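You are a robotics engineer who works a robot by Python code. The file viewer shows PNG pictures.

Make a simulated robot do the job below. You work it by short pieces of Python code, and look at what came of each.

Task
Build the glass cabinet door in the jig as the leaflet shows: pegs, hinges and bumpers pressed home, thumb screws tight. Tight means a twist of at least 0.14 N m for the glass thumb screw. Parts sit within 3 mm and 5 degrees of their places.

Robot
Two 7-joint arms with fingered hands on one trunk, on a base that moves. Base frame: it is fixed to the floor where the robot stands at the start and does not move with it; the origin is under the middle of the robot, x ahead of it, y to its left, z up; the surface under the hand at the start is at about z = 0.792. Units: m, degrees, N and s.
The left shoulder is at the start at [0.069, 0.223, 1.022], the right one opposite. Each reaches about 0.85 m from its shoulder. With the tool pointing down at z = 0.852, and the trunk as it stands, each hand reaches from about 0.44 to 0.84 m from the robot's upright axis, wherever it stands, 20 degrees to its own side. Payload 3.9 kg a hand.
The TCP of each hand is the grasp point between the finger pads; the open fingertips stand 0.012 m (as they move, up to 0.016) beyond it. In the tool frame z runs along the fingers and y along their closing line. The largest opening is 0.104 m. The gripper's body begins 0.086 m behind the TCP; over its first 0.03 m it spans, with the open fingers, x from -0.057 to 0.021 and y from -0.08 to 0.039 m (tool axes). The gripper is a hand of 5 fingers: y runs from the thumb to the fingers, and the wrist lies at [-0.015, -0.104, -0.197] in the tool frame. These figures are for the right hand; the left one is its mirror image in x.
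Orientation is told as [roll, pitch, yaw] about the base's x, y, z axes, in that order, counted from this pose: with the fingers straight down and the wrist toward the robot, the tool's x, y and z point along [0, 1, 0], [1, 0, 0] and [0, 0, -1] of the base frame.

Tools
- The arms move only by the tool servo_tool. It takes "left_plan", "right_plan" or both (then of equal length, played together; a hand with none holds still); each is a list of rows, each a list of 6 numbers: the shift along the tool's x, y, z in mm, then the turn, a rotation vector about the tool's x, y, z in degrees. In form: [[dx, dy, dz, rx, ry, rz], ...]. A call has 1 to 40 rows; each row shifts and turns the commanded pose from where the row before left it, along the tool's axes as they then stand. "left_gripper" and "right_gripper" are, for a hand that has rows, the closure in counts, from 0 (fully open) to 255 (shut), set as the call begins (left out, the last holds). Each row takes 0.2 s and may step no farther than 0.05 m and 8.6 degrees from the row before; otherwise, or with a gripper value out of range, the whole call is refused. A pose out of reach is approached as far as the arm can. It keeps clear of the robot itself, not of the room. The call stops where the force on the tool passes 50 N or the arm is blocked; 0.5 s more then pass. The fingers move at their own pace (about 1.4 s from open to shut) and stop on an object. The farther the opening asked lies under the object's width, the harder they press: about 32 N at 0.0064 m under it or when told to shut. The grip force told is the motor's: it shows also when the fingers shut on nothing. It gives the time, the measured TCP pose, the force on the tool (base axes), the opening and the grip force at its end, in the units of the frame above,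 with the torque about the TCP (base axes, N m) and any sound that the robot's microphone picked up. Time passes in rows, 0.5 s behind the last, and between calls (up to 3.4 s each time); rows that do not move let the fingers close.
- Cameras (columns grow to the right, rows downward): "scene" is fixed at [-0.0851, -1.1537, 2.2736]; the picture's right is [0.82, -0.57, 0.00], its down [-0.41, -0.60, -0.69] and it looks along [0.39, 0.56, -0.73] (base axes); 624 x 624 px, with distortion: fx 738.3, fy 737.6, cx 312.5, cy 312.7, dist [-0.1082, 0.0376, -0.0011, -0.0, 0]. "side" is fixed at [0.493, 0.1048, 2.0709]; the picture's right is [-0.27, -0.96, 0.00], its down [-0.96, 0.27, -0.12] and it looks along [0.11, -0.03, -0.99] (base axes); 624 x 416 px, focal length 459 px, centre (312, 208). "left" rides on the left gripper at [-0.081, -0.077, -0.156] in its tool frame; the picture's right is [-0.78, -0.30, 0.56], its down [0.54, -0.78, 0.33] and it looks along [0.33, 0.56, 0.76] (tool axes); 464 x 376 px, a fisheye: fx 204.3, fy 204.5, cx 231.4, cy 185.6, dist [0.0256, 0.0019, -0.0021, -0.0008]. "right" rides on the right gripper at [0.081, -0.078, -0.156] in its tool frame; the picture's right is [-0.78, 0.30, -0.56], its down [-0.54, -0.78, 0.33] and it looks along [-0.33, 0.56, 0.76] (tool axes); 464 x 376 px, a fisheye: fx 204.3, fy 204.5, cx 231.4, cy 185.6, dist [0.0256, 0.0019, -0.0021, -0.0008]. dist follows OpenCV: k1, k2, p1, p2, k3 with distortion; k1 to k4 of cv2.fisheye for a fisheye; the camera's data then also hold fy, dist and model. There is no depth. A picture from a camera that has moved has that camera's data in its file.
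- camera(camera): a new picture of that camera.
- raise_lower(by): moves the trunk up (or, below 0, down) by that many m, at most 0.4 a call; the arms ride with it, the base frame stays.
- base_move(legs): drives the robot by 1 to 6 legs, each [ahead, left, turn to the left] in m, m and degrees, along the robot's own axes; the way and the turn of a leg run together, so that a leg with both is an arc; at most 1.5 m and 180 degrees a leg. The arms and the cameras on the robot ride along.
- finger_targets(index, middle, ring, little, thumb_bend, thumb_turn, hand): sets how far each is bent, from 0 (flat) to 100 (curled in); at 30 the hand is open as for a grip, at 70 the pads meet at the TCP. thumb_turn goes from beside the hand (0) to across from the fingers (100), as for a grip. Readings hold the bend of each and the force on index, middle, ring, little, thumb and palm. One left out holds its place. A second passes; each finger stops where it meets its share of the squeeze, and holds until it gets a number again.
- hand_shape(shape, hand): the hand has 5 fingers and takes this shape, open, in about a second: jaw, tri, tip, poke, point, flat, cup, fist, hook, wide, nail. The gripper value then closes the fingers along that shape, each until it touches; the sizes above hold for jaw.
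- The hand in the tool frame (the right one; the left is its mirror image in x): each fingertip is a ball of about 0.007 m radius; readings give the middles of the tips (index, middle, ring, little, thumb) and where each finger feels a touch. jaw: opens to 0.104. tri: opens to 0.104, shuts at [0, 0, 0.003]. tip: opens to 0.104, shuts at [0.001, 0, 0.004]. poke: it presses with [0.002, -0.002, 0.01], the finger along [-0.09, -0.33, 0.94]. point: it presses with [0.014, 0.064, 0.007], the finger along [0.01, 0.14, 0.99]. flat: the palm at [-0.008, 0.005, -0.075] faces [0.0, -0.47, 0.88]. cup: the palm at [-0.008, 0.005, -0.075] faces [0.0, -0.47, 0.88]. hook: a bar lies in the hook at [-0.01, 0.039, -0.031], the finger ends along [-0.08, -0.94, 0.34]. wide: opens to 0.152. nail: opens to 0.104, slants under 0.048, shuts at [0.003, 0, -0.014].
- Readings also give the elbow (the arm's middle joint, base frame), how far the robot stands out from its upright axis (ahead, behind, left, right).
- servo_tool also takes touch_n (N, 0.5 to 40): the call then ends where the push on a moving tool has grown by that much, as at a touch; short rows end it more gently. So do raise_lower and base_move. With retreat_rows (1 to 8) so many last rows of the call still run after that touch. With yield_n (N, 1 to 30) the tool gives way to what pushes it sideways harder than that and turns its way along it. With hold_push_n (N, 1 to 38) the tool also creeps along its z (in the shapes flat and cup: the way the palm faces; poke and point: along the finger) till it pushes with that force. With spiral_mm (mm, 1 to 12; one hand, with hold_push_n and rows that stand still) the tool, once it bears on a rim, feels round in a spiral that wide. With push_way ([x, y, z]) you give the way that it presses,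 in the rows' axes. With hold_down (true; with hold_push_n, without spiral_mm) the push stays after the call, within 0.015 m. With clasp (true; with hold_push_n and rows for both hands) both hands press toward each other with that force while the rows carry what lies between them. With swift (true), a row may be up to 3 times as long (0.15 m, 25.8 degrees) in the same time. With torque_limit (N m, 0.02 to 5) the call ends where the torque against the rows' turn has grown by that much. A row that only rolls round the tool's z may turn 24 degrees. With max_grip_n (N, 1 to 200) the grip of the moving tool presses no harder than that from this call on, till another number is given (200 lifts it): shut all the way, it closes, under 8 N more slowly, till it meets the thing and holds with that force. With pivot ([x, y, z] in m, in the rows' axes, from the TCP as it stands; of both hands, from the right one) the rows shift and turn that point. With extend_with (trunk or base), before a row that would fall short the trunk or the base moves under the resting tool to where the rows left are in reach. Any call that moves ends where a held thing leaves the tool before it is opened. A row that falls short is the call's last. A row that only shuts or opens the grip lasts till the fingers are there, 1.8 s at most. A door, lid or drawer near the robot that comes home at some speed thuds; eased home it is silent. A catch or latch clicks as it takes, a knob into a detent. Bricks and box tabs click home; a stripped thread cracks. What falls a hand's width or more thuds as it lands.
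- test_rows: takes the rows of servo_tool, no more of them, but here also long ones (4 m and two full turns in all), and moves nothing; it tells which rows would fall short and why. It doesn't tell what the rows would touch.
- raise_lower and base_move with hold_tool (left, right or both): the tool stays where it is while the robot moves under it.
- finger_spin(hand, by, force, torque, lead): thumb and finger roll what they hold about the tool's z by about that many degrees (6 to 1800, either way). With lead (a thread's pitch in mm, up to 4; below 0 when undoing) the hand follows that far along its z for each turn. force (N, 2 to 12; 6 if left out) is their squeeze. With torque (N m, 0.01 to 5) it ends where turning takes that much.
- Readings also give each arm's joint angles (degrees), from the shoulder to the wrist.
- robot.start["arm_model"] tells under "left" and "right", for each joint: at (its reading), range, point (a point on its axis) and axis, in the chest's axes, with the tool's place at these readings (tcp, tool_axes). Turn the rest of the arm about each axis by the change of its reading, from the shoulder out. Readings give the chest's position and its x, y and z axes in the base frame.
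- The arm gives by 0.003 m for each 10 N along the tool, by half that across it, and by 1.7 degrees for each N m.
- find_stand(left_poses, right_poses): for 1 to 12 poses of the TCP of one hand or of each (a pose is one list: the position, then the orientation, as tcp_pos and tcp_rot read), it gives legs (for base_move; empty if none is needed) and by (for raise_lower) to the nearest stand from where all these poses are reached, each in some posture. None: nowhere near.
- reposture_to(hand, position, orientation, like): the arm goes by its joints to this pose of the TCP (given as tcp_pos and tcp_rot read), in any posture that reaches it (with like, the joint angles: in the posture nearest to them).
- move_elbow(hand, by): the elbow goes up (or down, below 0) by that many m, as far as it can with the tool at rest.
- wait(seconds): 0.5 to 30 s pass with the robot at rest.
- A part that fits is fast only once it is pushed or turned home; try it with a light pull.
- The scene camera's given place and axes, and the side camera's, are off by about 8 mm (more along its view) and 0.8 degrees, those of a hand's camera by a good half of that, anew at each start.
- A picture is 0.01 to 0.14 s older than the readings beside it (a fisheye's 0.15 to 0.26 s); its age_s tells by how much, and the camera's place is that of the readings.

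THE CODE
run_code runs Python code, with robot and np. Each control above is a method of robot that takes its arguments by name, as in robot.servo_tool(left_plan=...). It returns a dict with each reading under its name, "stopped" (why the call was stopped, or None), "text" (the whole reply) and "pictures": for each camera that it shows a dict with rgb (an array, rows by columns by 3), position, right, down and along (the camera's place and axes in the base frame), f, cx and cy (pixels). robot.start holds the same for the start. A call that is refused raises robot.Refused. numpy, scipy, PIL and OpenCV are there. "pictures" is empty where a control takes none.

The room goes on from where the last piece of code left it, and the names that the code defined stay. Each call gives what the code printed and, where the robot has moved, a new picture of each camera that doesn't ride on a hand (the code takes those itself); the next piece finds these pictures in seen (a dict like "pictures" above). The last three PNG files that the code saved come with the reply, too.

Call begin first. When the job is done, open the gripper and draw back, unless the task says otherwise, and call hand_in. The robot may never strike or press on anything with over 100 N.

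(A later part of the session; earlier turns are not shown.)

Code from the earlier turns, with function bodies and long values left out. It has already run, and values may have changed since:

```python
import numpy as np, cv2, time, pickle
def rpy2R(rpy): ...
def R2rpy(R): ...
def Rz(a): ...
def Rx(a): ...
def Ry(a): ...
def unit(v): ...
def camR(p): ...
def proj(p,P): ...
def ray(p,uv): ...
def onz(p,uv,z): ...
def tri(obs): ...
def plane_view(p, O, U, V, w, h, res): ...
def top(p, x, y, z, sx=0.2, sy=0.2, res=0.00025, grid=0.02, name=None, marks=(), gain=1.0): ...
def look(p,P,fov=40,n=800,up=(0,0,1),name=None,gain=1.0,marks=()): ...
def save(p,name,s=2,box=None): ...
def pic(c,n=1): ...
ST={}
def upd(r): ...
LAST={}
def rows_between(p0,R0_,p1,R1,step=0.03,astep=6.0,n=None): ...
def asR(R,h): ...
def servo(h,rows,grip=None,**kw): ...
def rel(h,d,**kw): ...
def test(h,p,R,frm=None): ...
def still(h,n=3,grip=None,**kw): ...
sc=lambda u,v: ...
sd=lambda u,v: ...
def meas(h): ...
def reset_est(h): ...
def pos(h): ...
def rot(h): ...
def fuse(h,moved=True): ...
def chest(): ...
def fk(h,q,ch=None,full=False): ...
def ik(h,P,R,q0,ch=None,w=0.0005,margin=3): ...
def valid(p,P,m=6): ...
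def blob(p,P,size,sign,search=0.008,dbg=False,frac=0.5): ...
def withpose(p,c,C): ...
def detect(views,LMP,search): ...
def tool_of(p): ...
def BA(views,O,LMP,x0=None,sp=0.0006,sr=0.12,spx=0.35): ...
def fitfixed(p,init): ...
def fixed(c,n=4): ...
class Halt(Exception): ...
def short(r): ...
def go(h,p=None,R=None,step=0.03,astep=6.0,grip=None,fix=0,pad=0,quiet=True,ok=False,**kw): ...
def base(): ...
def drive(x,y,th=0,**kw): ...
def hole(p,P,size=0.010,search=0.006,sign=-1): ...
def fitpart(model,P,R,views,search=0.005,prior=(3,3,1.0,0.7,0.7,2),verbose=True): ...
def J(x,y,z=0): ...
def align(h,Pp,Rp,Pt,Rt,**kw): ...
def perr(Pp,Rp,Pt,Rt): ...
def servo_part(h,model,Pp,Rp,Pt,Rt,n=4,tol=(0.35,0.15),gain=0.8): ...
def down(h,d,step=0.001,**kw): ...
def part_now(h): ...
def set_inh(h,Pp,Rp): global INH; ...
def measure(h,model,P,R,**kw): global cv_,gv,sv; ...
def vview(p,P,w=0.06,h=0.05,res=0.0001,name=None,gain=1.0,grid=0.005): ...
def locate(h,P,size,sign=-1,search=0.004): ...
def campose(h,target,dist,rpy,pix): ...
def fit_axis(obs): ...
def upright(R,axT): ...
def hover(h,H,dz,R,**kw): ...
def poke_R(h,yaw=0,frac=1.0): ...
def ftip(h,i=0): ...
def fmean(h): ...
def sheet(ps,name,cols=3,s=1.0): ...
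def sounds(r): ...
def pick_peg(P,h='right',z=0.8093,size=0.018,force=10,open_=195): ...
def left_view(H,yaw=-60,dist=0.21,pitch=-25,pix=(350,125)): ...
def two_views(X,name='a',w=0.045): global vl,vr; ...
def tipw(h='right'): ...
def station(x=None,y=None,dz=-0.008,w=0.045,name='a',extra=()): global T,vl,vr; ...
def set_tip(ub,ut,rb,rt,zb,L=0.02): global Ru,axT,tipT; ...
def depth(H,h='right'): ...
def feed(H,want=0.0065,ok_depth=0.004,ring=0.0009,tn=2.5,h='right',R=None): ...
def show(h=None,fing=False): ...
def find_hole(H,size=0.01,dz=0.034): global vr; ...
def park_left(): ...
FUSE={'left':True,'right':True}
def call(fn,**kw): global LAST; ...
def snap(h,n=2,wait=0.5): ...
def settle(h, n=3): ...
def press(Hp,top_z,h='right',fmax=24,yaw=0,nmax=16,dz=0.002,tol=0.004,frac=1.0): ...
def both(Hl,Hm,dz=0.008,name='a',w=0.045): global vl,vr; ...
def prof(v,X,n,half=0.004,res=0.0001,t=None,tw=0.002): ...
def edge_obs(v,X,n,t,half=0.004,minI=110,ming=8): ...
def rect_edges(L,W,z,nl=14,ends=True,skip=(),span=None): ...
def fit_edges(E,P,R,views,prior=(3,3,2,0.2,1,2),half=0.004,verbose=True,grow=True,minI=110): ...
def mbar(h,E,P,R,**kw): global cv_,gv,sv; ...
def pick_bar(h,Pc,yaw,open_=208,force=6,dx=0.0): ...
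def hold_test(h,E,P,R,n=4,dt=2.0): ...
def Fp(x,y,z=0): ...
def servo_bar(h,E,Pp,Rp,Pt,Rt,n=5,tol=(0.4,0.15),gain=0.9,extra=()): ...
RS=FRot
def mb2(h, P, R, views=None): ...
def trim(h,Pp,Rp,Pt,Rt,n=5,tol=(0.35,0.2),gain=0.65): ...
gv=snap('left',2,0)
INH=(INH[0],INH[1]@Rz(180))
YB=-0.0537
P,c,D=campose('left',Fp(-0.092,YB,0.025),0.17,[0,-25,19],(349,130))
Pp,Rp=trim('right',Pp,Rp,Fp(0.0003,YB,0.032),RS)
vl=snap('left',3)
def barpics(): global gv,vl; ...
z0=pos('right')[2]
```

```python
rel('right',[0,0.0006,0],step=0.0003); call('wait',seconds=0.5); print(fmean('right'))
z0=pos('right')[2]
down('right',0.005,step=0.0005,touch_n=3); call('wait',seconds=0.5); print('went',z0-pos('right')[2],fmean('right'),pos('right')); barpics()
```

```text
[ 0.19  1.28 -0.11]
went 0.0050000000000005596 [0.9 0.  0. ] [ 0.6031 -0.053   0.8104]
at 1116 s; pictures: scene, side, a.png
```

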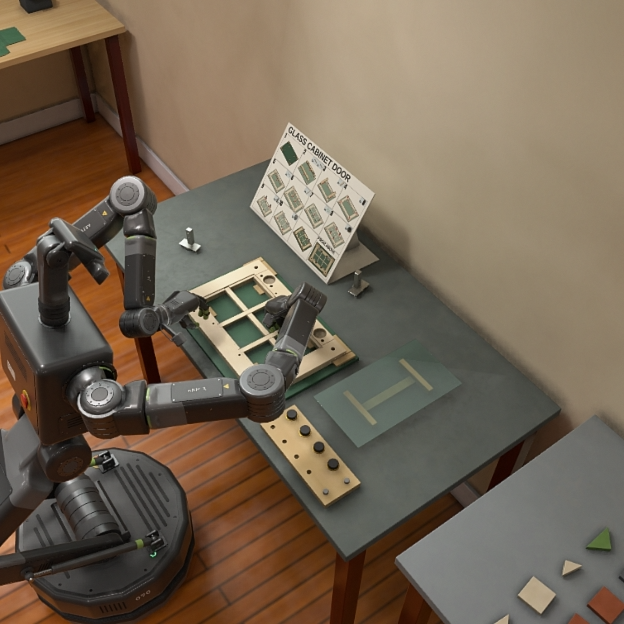

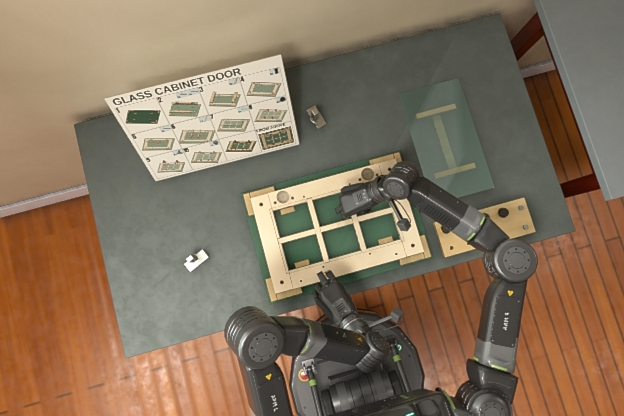

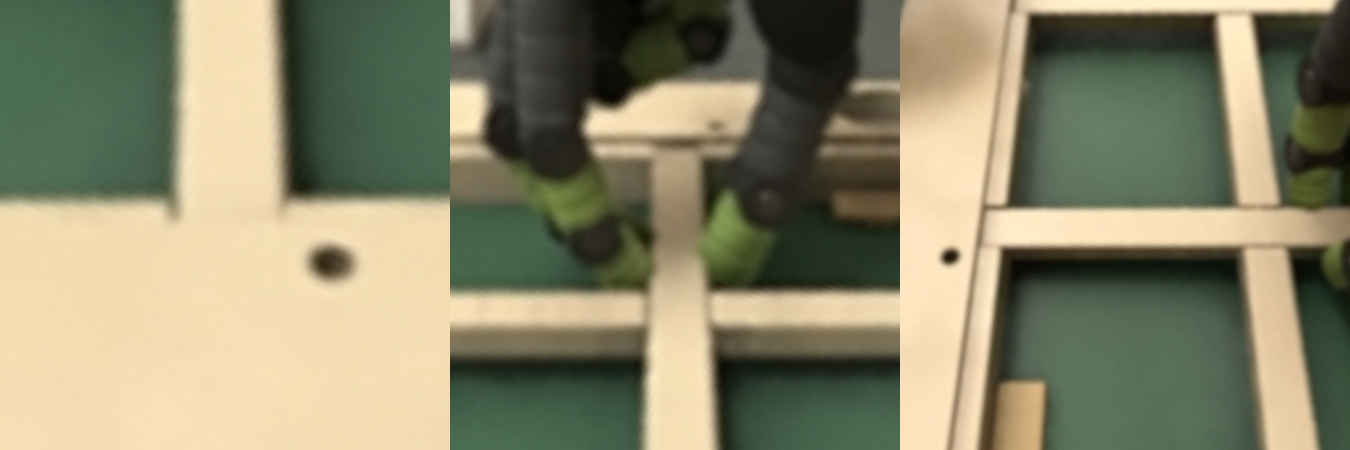

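```python
still('right',2,grip=198); FUSE['right']=True
rel('right',[0,0,0.03],step=0.006); rel('right',[0,0,0.06])
vl=snap('left',3); save(vl,'a')
go('left',pos('left')+[0,0.1,0.1]); go('left',[0.52,0.28,1.02],[0,-10,0])
go('right',[0.66,-0.42,0.92],[0,0,0]); g1=snap('right',4)
go('right',[0.62,-0.40,0.87],[0,-20,-35]); g2=snap('right',4)
sheet([top(v,0.727,-0.364,0.804,0.38,0.24,0.0004,0.02,gain=1.6) for v in (g1,g2)],'b',2)
q0={'left':[100,50,-60,100,80,-80,30],'right':[100,50,-60,100,80,-80,30]}
c,C=chest(); C0m=Ry(12)
def chest_at(bx,by,th,dz=0): return (np.array([bx,by,1.027+dz])+Rz(th)@np.array([0.033,0,0]),Rz(th)@C0m)
def hands(cx,cy,yaw,z=0.812,al=12,half=0.098):
    out={}
    for h,s in (('left',1),('right',-1)):
        out[h]=(np.array([cx,cy,z])+Rz(yaw)@np.array([0,s*half,0]),Rz(yaw)@rpy2R([-s*al,0,0]))
    return out
def chk(b,H):
    ch=chest_at(*b); s=''
    for h in H:
        q,e,ea=ik(h,H[h][0],H[h][1],q0[h],ch=ch,margin=5); el=fk(h,q,ch,True)[2][3]
        s+=' %s %s e%.3f/%.1f el%s'%(h[0],q.round().astype(int),e,ea,el.round(2))
    print(b,s)
chk((0.10,-0.30,0),hands(0.727,-0.364,0))
for b in ((0.05,-0.40,45),(0.10,-0.38,55),(0.0,-0.35,35),(0.0,-0.25,20),(-0.05,-0.3,10)):
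    chk(b,hands(0.5215,0,90)); chk(b,hands(0.6315,0,90))
```

```text
(0.1, -0.3, 0)  l [ 86  25 -71  91  48 -75  67] e0.000/0.0 el[0.47 0.04 0.94] r [ 84  42 -67  96  55 -69  56] e0.000/0.0 el[ 0.41 -0.73  0.95]
(0.05, -0.4, 45)  l [  93   14  -83  100   46 -110  126] e0.000/0.0 el[0.13 0.08 0.97] r [ 88  24 -60  54  88 -70 -19] e0.000/0.0 el[ 0.55 -0.38  0.95]
(0.05, -0.4, 45)  l [  93   -3  -79   69   38 -102  113] e0.000/0.0 el[0.2  0.01 0.97] r [ 98  10 -56   7  92 -70 -50] e0.015/4.6 el[ 0.52 -0.31  1.01]
(0.1, -0.38, 55)  l [  95    7  -86  104   47 -110  128] e0.000/0.0 el[0.13 0.08 0.98] r [ 81  48 -61  85  87 -65  -1] e0.000/0.0 el[ 0.64 -0.4   0.95]
(0.1, -0.38, 55)  l [  92  -10  -81   74   38 -104  114] e0.000/0.0 el[0.2  0.02 0.97] r [ 85  41 -55  55  92 -72 -25] e0.000/0.0 el[ 0.63 -0.36  0.95]
(0.0, -0.35, 35)  l [  99   15  -90   99   54 -110  137] e0.000/0.0 el[0.16 0.11 1.  ] r [ 94   6 -56  24  89 -74 -40] e0.000/0.0 el[ 0.46 -0.32  0.98]
(0.0, -0.35, 35)  l [  93   -1  -79   67   39 -105  118] e0.000/0.0 el[0.21 0.04 0.97] r [ 98   5 -59   7  95 -65 -55] e0.038/11.6 el[ 0.46 -0.31  1.01]
(0.0, -0.25, 20)  l [ 111   18 -103  112   73 -110  164] e0.000/0.0 el[0.26 0.17 1.06] r [ 95  -4 -56  21  90 -78 -48] e0.000/0.0 el[ 0.44 -0.29  0.99]
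(0.0, -0.25, 20)  l [ 102   10  -94   84   59 -110  143] e0.000/0.0 el[0.28 0.13 1.02] r [ 98  -5 -60   7  96 -68 -60] e0.042/12.9 el[ 0.43 -0.28  1.01]
(-0.05, -0.3, 10)  l [ 109   37 -101  111   66 -110  155] e0.000/0.0 el[0.22 0.16 1.05] r [ 99 -18 -90  11 125 -59 -54] e0.050/14.9 el[ 0.34 -0.34  1.01]
(-0.05, -0.3, 10)  l [  98   26  -87   83   52 -110  135] e0.000/0.0 el[0.26 0.1  1.  ] r [ 97 -17 -63   7  97 -51 -59] e0.099/27.2 el[ 0.34 -0.34  1.  ]
at 1131 s; pictures: scene, side, a.png, b.png
```

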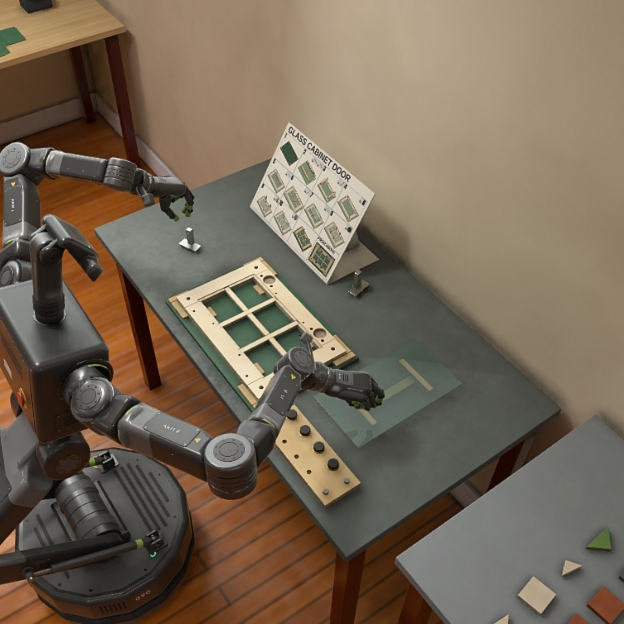

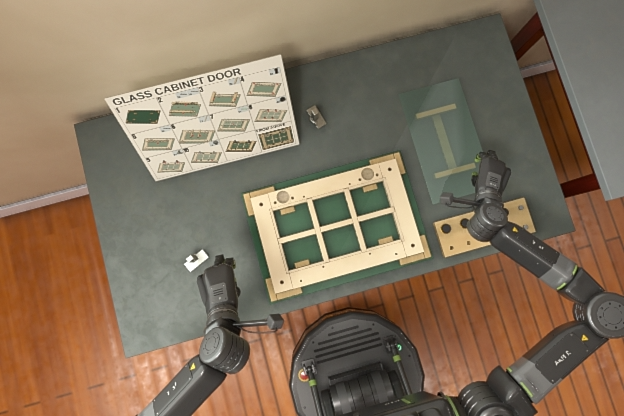

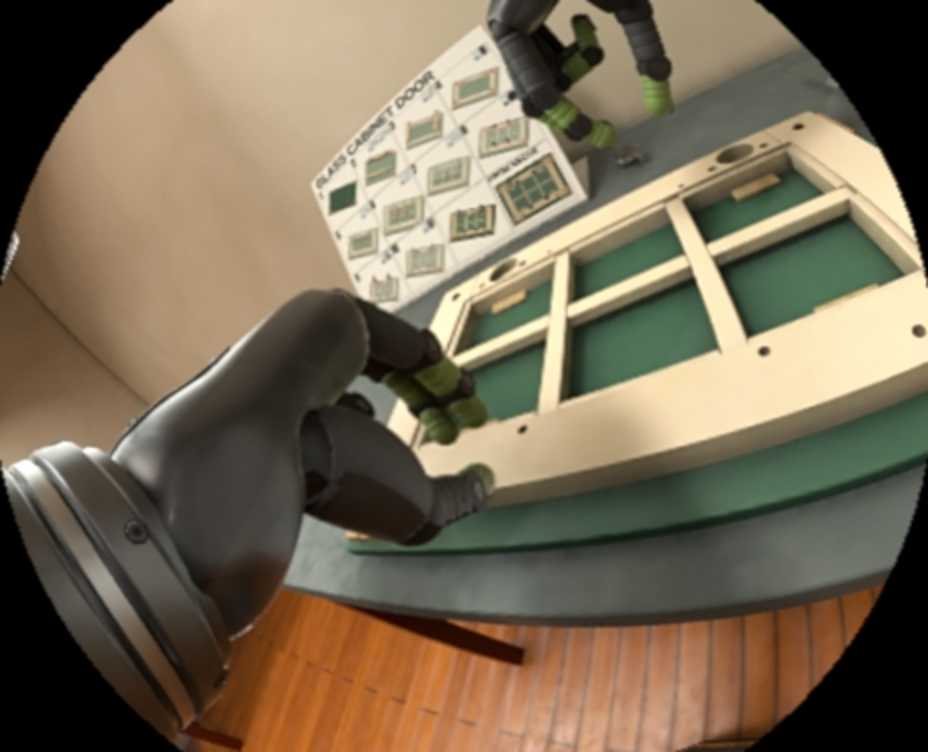

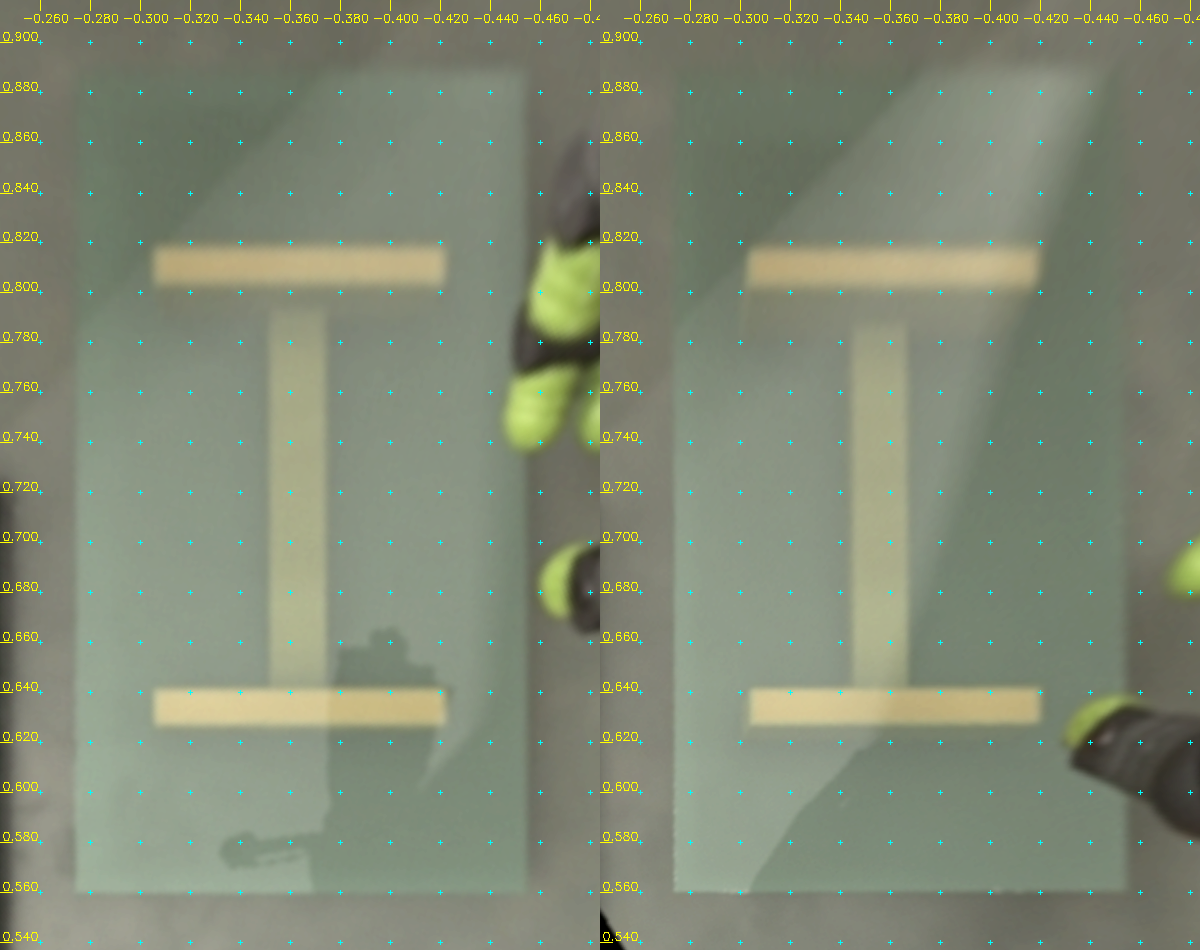

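```python
import inspect
vs=fixed('side'); vc=fixed('scene')
from PIL import Image
Image.fromarray(vs['rgb']).resize((1248,832),Image.LANCZOS).save('side.png')
Image.fromarray(vc['rgb']).resize((1248,1248),Image.LANCZOS).save('scene.png')
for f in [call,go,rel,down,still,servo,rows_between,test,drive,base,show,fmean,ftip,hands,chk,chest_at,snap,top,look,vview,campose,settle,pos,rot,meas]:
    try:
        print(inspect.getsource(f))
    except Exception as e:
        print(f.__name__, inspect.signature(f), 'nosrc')
```

```text
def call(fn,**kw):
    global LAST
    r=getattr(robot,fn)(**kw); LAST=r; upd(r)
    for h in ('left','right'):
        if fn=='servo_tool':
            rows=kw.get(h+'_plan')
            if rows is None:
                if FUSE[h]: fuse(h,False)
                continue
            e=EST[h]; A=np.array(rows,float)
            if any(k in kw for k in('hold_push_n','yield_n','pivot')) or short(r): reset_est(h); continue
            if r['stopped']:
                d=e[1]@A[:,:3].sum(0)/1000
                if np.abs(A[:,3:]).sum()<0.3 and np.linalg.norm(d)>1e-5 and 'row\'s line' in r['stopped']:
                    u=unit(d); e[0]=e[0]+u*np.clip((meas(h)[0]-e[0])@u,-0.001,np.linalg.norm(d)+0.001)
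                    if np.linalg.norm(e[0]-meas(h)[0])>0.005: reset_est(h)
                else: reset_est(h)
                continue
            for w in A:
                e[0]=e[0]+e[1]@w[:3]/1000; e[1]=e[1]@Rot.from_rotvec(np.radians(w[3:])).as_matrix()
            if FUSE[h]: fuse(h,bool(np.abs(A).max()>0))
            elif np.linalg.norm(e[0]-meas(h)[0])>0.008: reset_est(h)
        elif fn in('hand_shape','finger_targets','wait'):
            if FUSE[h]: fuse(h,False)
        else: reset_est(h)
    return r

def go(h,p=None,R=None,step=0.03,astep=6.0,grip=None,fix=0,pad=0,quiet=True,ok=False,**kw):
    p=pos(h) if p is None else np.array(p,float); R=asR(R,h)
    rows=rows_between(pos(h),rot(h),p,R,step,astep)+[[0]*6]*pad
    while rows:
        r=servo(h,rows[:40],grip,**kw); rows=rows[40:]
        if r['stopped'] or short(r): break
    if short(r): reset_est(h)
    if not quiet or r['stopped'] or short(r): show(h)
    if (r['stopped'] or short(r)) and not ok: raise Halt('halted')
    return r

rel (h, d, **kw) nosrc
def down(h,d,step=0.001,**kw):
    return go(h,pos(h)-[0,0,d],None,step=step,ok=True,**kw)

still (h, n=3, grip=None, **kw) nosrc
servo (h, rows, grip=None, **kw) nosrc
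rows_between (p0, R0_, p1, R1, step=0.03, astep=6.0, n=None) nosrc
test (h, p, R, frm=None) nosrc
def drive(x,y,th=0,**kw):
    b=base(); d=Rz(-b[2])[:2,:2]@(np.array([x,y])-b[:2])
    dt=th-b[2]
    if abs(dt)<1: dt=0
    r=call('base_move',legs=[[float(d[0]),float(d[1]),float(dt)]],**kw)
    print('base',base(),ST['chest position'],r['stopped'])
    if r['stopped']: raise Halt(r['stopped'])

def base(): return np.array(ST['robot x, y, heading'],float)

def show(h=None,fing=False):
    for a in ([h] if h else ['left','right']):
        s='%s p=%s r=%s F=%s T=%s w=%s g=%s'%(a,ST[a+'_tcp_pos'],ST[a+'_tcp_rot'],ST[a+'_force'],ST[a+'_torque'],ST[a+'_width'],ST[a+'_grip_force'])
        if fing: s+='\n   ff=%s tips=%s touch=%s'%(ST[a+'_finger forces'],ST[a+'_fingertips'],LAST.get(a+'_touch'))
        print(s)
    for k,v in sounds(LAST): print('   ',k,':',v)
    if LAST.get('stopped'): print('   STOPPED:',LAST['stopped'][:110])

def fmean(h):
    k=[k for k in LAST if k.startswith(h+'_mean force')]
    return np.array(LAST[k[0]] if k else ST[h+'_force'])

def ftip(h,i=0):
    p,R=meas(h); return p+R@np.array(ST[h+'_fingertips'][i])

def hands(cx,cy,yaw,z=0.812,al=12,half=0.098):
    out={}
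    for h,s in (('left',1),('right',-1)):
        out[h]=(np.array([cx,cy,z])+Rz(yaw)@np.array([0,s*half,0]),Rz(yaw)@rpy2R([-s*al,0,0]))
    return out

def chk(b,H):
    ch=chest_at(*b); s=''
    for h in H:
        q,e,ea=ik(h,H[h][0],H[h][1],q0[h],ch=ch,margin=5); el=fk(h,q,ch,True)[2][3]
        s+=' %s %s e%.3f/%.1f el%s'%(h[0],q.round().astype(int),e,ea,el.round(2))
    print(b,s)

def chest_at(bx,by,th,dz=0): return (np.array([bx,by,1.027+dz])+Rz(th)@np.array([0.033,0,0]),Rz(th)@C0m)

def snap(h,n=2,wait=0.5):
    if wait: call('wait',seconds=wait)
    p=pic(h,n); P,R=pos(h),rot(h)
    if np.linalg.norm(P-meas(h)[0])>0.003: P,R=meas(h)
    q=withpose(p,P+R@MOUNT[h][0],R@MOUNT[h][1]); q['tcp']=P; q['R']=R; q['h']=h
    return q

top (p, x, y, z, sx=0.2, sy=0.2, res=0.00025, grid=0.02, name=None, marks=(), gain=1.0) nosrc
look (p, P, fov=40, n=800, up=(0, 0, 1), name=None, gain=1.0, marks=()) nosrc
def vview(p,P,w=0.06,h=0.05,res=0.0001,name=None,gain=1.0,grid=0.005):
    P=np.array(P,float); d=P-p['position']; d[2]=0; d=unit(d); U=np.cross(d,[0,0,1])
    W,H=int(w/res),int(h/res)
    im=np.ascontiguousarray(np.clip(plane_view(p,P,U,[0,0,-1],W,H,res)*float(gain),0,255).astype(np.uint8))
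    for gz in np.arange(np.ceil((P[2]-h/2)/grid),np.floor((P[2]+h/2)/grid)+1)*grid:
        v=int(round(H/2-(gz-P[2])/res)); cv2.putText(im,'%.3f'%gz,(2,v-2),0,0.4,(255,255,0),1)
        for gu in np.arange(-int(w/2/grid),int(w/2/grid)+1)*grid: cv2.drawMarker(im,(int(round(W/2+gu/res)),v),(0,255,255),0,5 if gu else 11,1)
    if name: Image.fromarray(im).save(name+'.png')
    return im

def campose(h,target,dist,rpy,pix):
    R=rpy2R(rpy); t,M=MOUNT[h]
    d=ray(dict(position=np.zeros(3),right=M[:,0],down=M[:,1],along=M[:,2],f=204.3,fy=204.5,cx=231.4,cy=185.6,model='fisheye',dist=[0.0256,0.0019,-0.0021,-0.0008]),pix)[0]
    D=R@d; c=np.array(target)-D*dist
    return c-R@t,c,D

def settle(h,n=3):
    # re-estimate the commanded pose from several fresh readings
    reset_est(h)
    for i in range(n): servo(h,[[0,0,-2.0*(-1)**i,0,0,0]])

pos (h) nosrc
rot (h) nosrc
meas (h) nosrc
at 1131 s; pictures: side.png, scene.png
```

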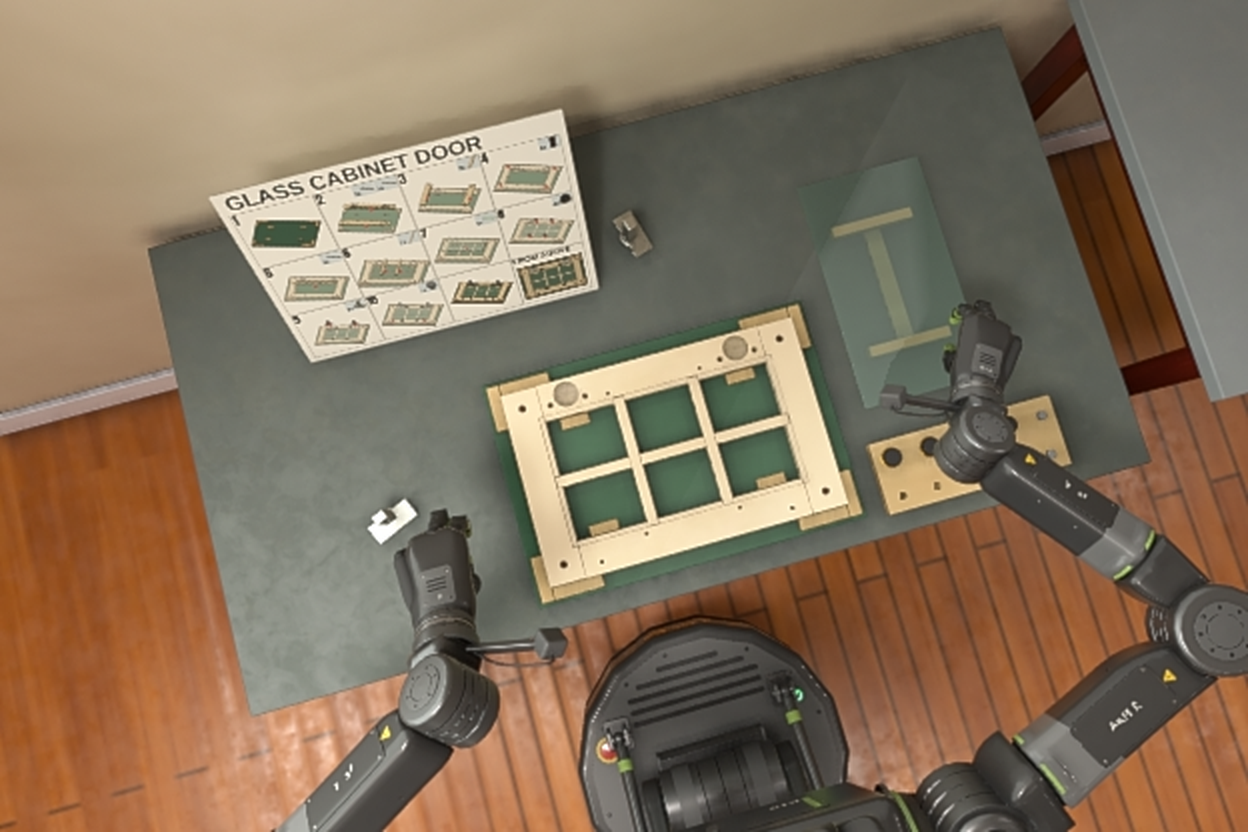

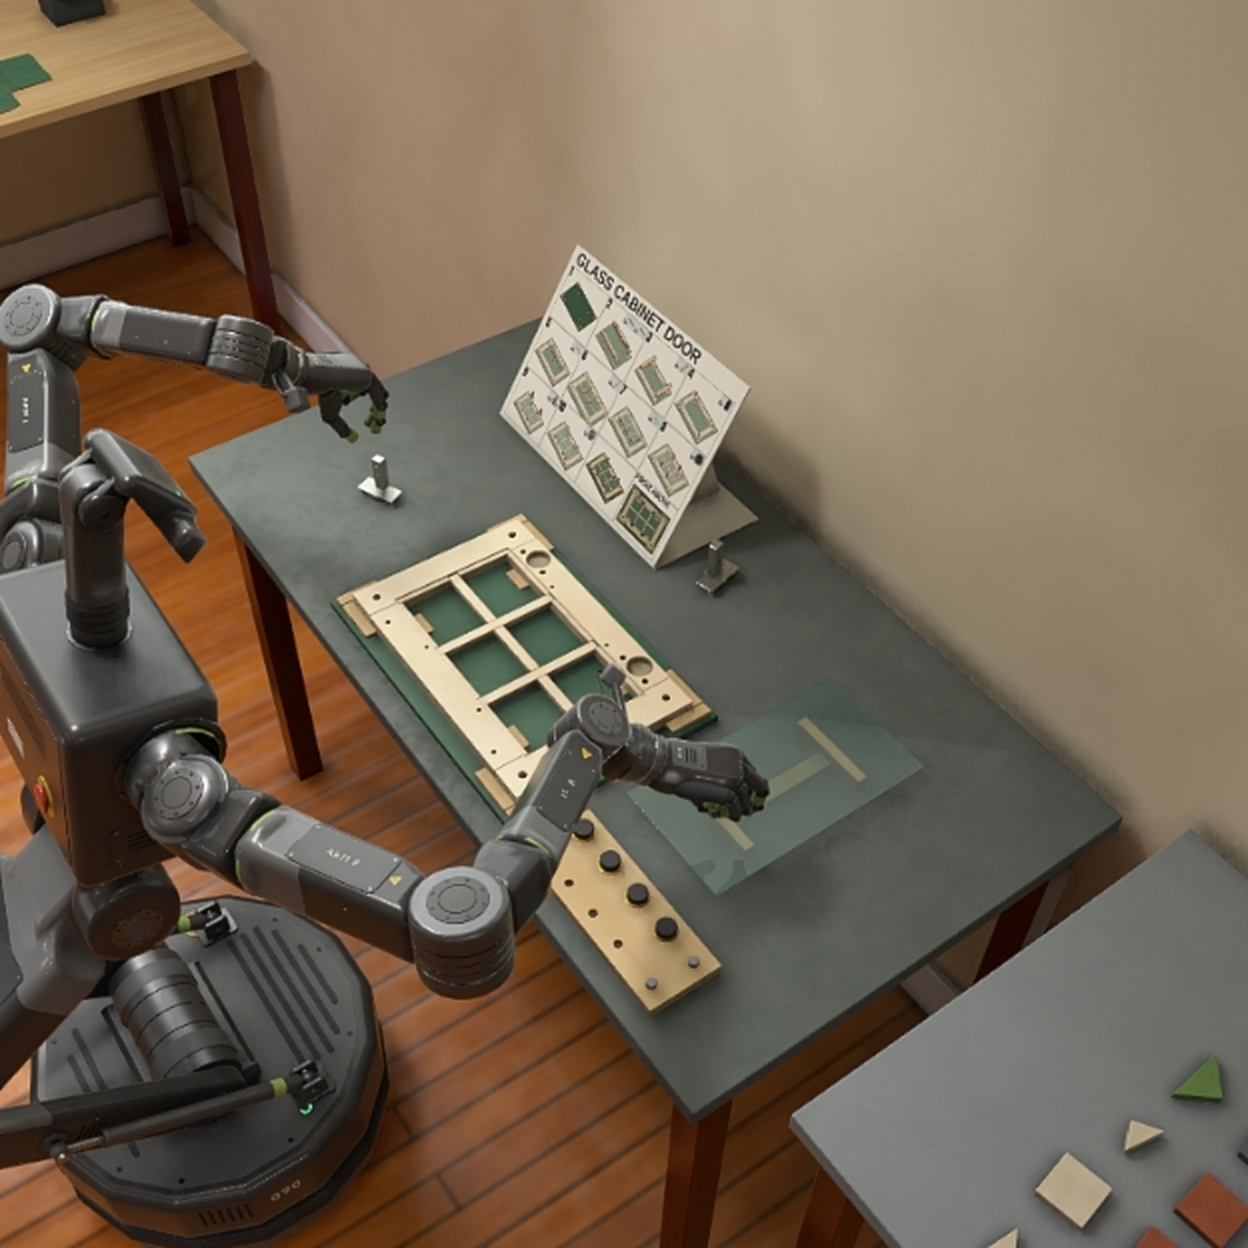

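```python
am=robot.start['arm_model']
RNG={h:np.array(am[h]['range']) for h in ('left','right')}
print(RNG['right'].tolist())
def margin(b,H,dz=0):
    ch=chest_at(*b,dz); out={}
    for h in H:
        q,e,ea=ik(h,H[h][0],H[h][1],q0[h],ch=ch,margin=12)
        el=fk(h,q,ch,True)[2][3]; elb=Rz(-b[2])@(el-np.array([b[0],b[1],0]))
        out[h]=(q,e,ea,elb)
    return out
def ms(o): return ' | '.join('%s %s e%.3f/%.1f el%s'%(h[0],o[h][0].round().astype(int),o[h][1],o[h][2],o[h][3].round(2)) for h in o)
Hp_=hands(0.7255,-0.3645,0,z=0.80,al=16)
for b in [(0.10,-0.36,0),(0.10,-0.36,20),(0.10,-0.45,15),(0.10,-0.45,30),(0.15,-0.30,0),(0.15,-0.30,25)]:
    print('pick',b,ms(margin(b,Hp_)))
for cx in (0.5215,0.6315):
  Hf_=hands(cx,0.001,90,z=0.81,al=16)
  for b in [(0.10,-0.36,35),(0.10,-0.36,50),(0.10,-0.36,65),(0.10,-0.45,60),(0.10,-0.45,75),(0.05,-0.40,45),(0.0,-0.3,45),(0.15,-0.30,50),(0.10,-0.52,70)]:
    print('put',cx,b,ms(margin(b,Hf_)))
```

```text
[[-66.0, 170.0], [-23.0, 147.0], [-147.0, 147.0], [2.0, 144.0], [-164.0, 164.0], [-115.0, 115.0], [-172.0, 172.0]]
pick (0.1, -0.36, 0) l [ 82  35 -67  95  51 -69  63] e0.000/0.0 el[0.34 0.4  0.93] | r [ 82  36 -67  95  52 -69  62] e0.000/0.0 el[ 0.33 -0.4   0.93]
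pick (0.1, -0.36, 20) l [ 88   5 -74  71  55 -62  51] e0.000/0.0 el[0.39 0.23 0.94] | r [ 76  70 -66 114  54 -64  73] e0.000/0.0 el[ 0.19 -0.53  0.97]
pick (0.1, -0.45, 15) l [ 86  23 -70  79  60 -62  44] e0.000/0.0 el[0.37 0.33 0.94] | r [ 78  46 -65 106  46 -75  76] e0.000/0.0 el[ 0.3  -0.45  0.93]
pick (0.1, -0.45, 30) l [ 89  -1 -73  57  66 -58  32] e0.000/0.0 el[0.39 0.2  0.95] | r [ 76  72 -66 118  49 -70  85] e0.000/0.0 el[ 0.18 -0.53  0.97]
pick (0.15, -0.3, 0) l [ 80  30 -69 104  44 -77  74] e0.000/0.0 el[0.35 0.37 0.92] | r [ 78  50 -65 108  54 -68  62] e0.000/0.0 el[ 0.28 -0.46  0.93]
pick (0.15, -0.3, 25) l [ 87  -4 -76  77  50 -67  60] e0.000/0.0 el[0.39 0.18 0.94] | r [ 85  95 -81 127  57 -53  74] e0.000/0.0 el[ 0.06 -0.55  1.02]
put 0.5215 (0.1, -0.36, 35) l [ 112   28 -105  125   61 -103  156] e0.000/0.0 el[0.37 0.36 1.07] | r [ 86  15 -62  60  89 -70 -14] e0.000/0.0 el[ 0.38 -0.29  0.94]
put 0.5215 (0.1, -0.36, 50) l [ 105   12  -97  112   56 -103  144] e0.000/0.0 el[0.4  0.27 1.03] | r [ 81  42 -60  80  90 -67  -4] e0.000/0.0 el[ 0.31 -0.43  0.94]
put 0.5215 (0.1, -0.36, 65) l [  97   -5  -90  100   47 -103  130] e0.000/0.0 el[0.39 0.18 0.99] | r [ 76  69 -61  95  98 -59  -1] e0.000/0.0 el[ 0.2  -0.52  0.97]
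put 0.5215 (0.1, -0.45, 60) l [  87    8  -77   97   35 -103  112] e0.000/0.0 el[0.39 0.25 0.94] | r [ 82  43 -59  71  89 -66  -4] e0.000/0.0 el[ 0.31 -0.43  0.94]
put 0.5215 (0.1, -0.45, 75) l [ 88 -11 -80  82  35 -95 105] e0.000/0.0 el[0.38 0.14 0.95] | r [ 76  71 -60  86  98 -58  -1] e0.000/0.0 el[ 0.19 -0.53  0.97]
put 0.5215 (0.05, -0.4, 45) l [  99   16  -91  103   49 -103  134] e0.000/0.0 el[0.39 0.3  1.  ] | r [ 87  22 -58  49  90 -72 -21] e0.000/0.0 el[ 0.37 -0.33  0.95]
put 0.5215 (0.0, -0.3, 45) l [ 104   -2  -97   93   58 -103  144] e0.000/0.0 el[0.4  0.19 1.03] | r [ 83  37 -55  59  95 -76 -26] e0.000/0.0 el[ 0.33 -0.41  0.94]
put 0.5215 (0.15, -0.3, 50) l [ 113    7 -102  124   65 -103  160] e0.002/1.3 el[0.39 0.24 1.08] | r [ 78  53 -62 101  90 -63   7] e0.000/0.0 el[ 0.27 -0.48  0.94]
put 0.5215 (0.1, -0.52, 70) l [ 89  -2 -77  77  36 -89  99] e0.000/0.0 el[0.39 0.19 0.95] | r [ 82  47 -57  65  89 -65  -6] e0.000/0.0 el[ 0.3  -0.45  0.95]
put 0.6315 (0.1, -0.36, 35) l [ 103   17  -96  100   55 -103  141] e0.000/0.0 el[0.39 0.3  1.02] | r [ 95   2 -44  14  80 -75 -45] e0.009/2.7 el[ 0.4  -0.22  0.99]
put 0.6315 (0.1, -0.36, 50) l [  95   -3  -87   85   44 -103  127] e0.000/0.0 el[0.4  0.19 0.98] | r [ 86  33 -54  47  93 -76 -29] e0.000/0.0 el[ 0.35 -0.39  0.95]
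put 0.6315 (0.1, -0.36, 65) l [ 97 -11 -90  82  45 -87 123] e0.027/8.4 el[0.39 0.14 0.99] | r [ 76  62 -52  67 102 -71 -22] e0.000/0.0 el[ 0.23 -0.51  0.96]
put 0.6315 (0.1, -0.45, 60) l [ 92 -11 -80  66  36 -92 107] e0.000/0.0 el[0.38 0.14 0.97] | r [ 89  33 -53  34  92 -74 -32] e0.000/0.0 el[ 0.35 -0.39  0.97]
put 0.6315 (0.1, -0.45, 75) l [ 96 -11 -90  75  43 -70 111] e0.050/14.1 el[0.39 0.14 0.98] | r [ 77  63 -51  57 101 -70 -24] e0.000/0.0 el[ 0.22 -0.51  0.96]
put 0.6315 (0.05, -0.4, 45) l [  90   -1  -78   73   35 -101  116] e0.000/0.0 el[0.39 0.2  0.96] | r [ 94  12 -36  14  74 -73 -46] e0.020/6.4 el[ 0.39 -0.28  0.99]
put 0.6315 (0.0, -0.3, 45) l [ 98 -11 -90  69  47 -94 128] e0.016/5.1 el[0.39 0.14 1.  ] | r [ 94  22 -36  14  77 -80 -54] e0.015/4.8 el[ 0.38 -0.33  0.99]
put 0.6315 (0.15, -0.3, 50) l [ 106   -4  -98   99   59 -103  146] e0.000/0.0 el[0.4  0.18 1.04] | r [ 79  49 -56  77  96 -71 -15] e0.000/0.0 el[ 0.28 -0.46  0.94]
put 0.6315 (0.1, -0.52, 70) l [ 97 -11 -90  61  46 -69 104] e0.030/8.5 el[0.39 0.14 0.99] | r [ 95  33 -51  14  90 -74 -41] e0.000/0.0 el[ 0.35 -0.39  1.  ]
at 1131 s; pictures: none, as the robot has not moved
```

```python
go('right',[0.55,-0.42,1.02],[0,-20,-35])
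for h in ('left','right'):
    call('hand_shape',shape='tip',hand=h)
for g in (60,100,130):
    still('right',4,grip=g); print(g,ST['right_width'],ST['right_fingertips'],ST['right_bend'])
go('right',[0.32,-0.62,1.15],[0,-20,-80],ok=True); show('right'); print(ST['right_joint angles'])
v=snap('right'); Image.fromarray(v['rgb']).resize((928,752),Image.LANCZOS).save('a.png'); print(v['position'],v['along'])
```

```text
60 0.0794 [[-0.0006, 0.0473, 0.0042], [-0.0087, -0.004, -0.0476], [-0.0252, -0.0064, -0.0547], [-0.0356, -0.0082, -0.0613], [0.0003, -0.0476, 0.0035]] [39.0, 93.0, 95.0, 96.0, 39.0, 98.0]
100 0.0619 [[0.0004, 0.0387, 0.0035], [-0.0087, -0.004, -0.0476], [-0.0252, -0.0064, -0.0547], [-0.0356, -0.0082, -0.0613], [0.0, -0.0395, 0.0031]] [46.0, 93.0, 95.0, 96.0, 45.0, 100.0]
130 0.0509 [[0.0001, 0.0317, 0.0044], [-0.0087, -0.004, -0.0476], [-0.0252, -0.0064, -0.0547], [-0.0356, -0.0082, -0.0613], [0.0001, -0.0335, 0.003]] [50.0, 93.0, 95.0, 96.0, 51.0, 100.0]
right p=[0.3902, -0.5613, 1.1109] r=[0.0, -19.9, -66.1] F=[0.2, 0.2, -0.5] T=[0.02, 0.01, 0.04] w=0.0508 g=0.0
    right hand out of reach, approached as far as the arm can : row 9 (row 9: joint 1, 6 at its end (1 is at the shoulder); short by 0.018 m and 2.0 degrees)
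right p=[0.3902, -0.5613, 1.1109] r=[0.0, -19.9, -66.1] F=[0.2, 0.2, -0.5] T=[0.02, 0.01, 0.04] w=0.0508 g=0.0
    right hand out of reach, approached as far as the arm can : row 9 (row 9: joint 1, 6 at its end (1 is at the shoulder); short by 0.018 m and 2.0 degrees)
[150.0, 86.9, -92.2, 108.7, 43.6, -115.7, 54.9]
[ 0.4077 -0.4131  1.228 ] [ 0.0096 -0.8495 -0.5275]
at 1142 s; pictures: scene, side, a.png
```

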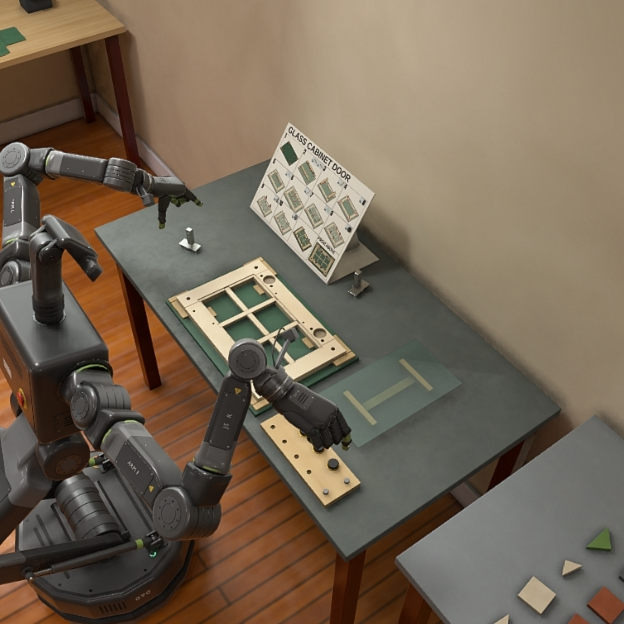

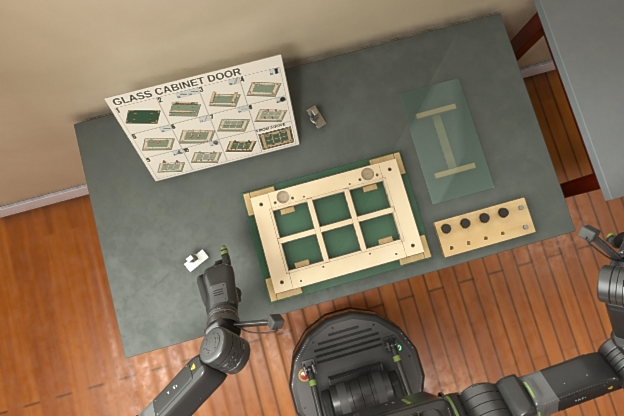

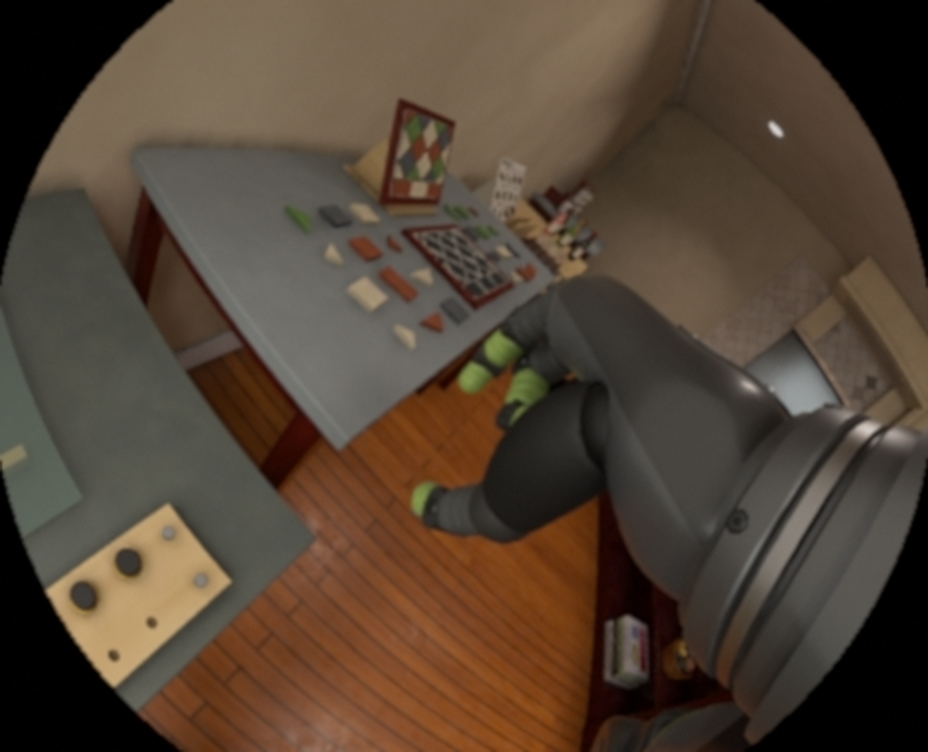

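```python
for px in [(600/2,500/2),(595/2,600/2),(583/2,745/2)]:
    print(px,[onz(v,px,z)[0].round(2) for z in (0,0.4,0.8)])
vc=seen['scene']; vc=fixed('scene'); vs=fixed('side')
print('grey corner',tri([(v,(338/2,445/2)),(vc,(397,558))]) if True else 0)
go('right',[0.50,-0.42,1.02],[0,-20,-35],ok=True); print(ST['right_joint angles'])
im=top(v,0.0,-0.9,0.0,2.0,2.0,res=0.0025,grid=0.2,name='a')
```

```text
(300.0, 250.0) [array([-0.78, -2.57,  0.  ]), array([-0.39, -1.87,  0.4 ]), array([-0.01, -1.17,  0.8 ])]
(297.5, 300.0) [array([-0.92, -1.84,  0.  ]), array([-0.48, -1.37,  0.4 ]), array([-0.05, -0.91,  0.8 ])]
(291.5, 372.5) [array([-1.09, -1.09,  0.  ]), array([-0.6 , -0.87,  0.4 ]), array([-0.11, -0.65,  0.8 ])]
grey corner (array([ 0.4492, -0.7276,  0.8304]), [array([-0.1, -0.5]), array([-0.6,  0.2])])
[135.2, 83.2, -96.1, 121.2, 53.6, -90.8, 64.8]
at 1143 s; pictures: scene, side, a.png
```

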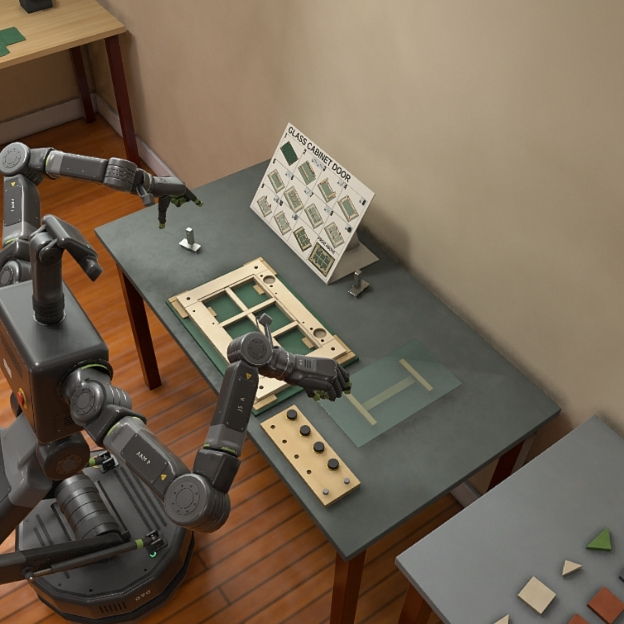

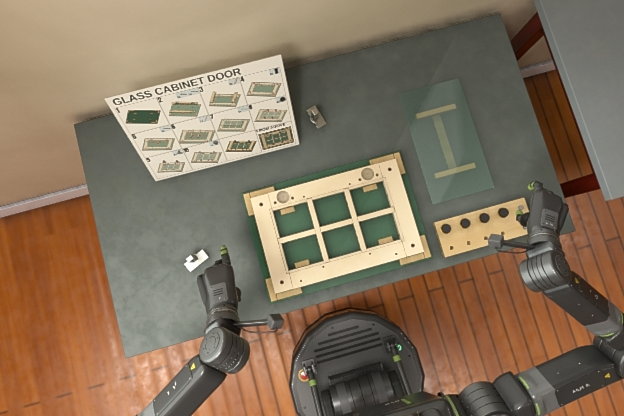

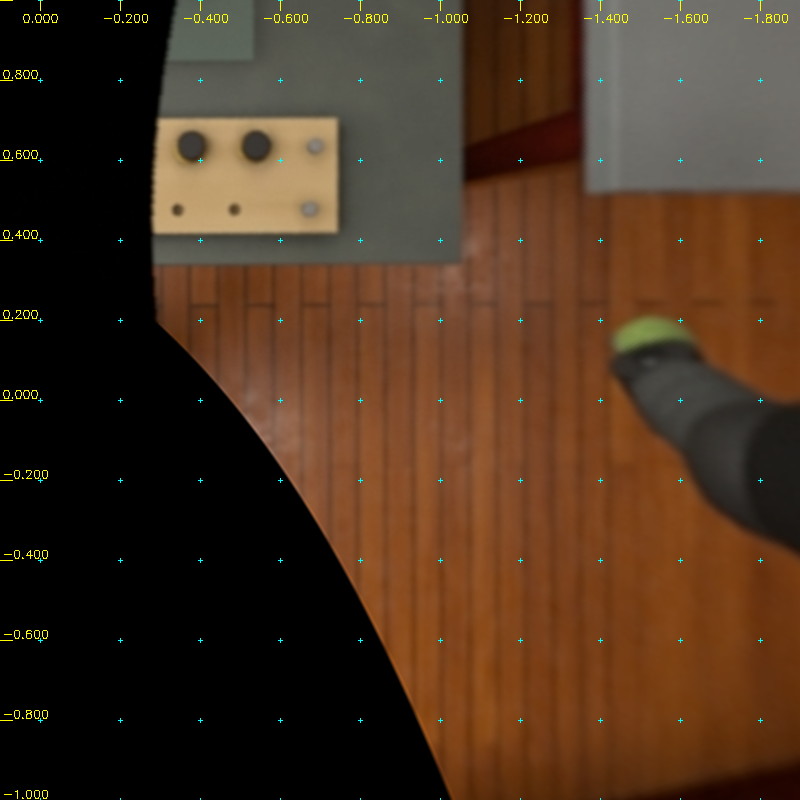

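```python
Hp_=hands(0.7255,-0.3645,0,z=0.80,al=18); Hf_=hands(0.5215,0.001,90,z=0.81,al=18)
for dz in (0,0.06,0.12):
    for b,H in [((0.12,-0.44,12),Hp_),((0.12,-0.44,55),Hf_),((0.12,-0.44,62),Hf_)]:
        print(dz,b,ms(margin(b,H,dz)))
b=base()
go('right',[b[0]+0.54,b[1]-0.18,1.0],[0,0,0],grip=130); go('left',[b[0]+0.54,b[1]+0.18,1.0],[0,0,0],grip=130)
show(); print(ST['left_joint angles'],ST['right_joint angles'],ST['left_elbow'],ST['right_elbow'])
```

```text
0 (0.12, -0.44, 12) l [ 83  30 -68  88  59 -63  50] e0.000/0.0 el[0.35 0.37 0.93] | r [ 77  45 -64 109  45 -75  77] e0.000/0.0 el[ 0.3  -0.44  0.92]
0 (0.12, -0.44, 55) l [  90   18  -83  109   40 -103  123] e0.000/0.0 el[0.38 0.31 0.96] | r [ 83  36 -60  71  89 -66  -3] e0.000/0.0 el[ 0.33 -0.4   0.94]
0 (0.12, -0.44, 62) l [  86    9  -78  102   35 -103  115] e0.000/0.0 el[0.39 0.25 0.93] | r [ 80  48 -58  79  91 -64   0] e0.000/0.0 el[ 0.29 -0.46  0.94]
0.06 (0.12, -0.44, 12) l [ 77  29 -69  86  54 -57  49] e0.000/0.0 el[0.34 0.37 0.96] | r [ 69  44 -65 106  38 -69  77] e0.000/0.0 el[ 0.28 -0.44  0.95]
0.06 (0.12, -0.44, 55) l [  75   17  -77  107   25 -103  116] e0.000/0.0 el[0.36 0.3  0.94] | r [ 77  35 -60  68  88 -61  -7] e0.000/0.0 el[ 0.33 -0.4   0.97]
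0.06 (0.12, -0.44, 62) l [  75    9  -77  100   23 -100  111] e0.000/0.0 el[0.36 0.25 0.94] | r [ 74  47 -60  77  90 -58  -3] e0.000/0.0 el[ 0.28 -0.45  0.98]
0.12 (0.12, -0.44, 12) l [ 71  27 -70  82  50 -51  48] e0.000/0.0 el[0.33 0.36 0.99] | r [ 62  42 -65 102  32 -63  77] e0.000/0.0 el[ 0.27 -0.43  0.98]
0.12 (0.12, -0.44, 55) l [ 66  17 -76 103  16 -98 114] e0.000/0.0 el[0.33 0.3  0.96] | r [ 72  33 -61  64  88 -56 -12] e0.000/0.0 el[ 0.32 -0.39  1.01]
0.12 (0.12, -0.44, 62) l [ 68   9 -79  96  17 -94 111] e0.000/0.0 el[0.35 0.25 0.96] | r [ 68  45 -60  72  89 -53  -8] e0.000/0.0 el[ 0.28 -0.44  1.01]
left p=[0.5549, 0.2214, 0.9985] r=[-0.2, 0.2, -0.1] F=[0.0, 0.5, -0.2] T=[0.01, -0.01, 0.01] w=0.0552 g=1.9
right p=[0.5537, -0.1372, 1.0012] r=[0.1, -0.1, 0.2] F=[-0.1, 0.0, -0.4] T=[-0.01, -0.04, 0.04] w=0.0508 g=0.1
[141.5, 45.2, -109.1, 107.4, 87.0, -73.0, 62.3] [132.8, 46.6, -97.3, 107.9, 82.4, -80.1, 62.0] [0.2748, 0.484, 1.1778] [0.2898, -0.4048, 1.1479]
at 1147 s; pictures: scene, side
```

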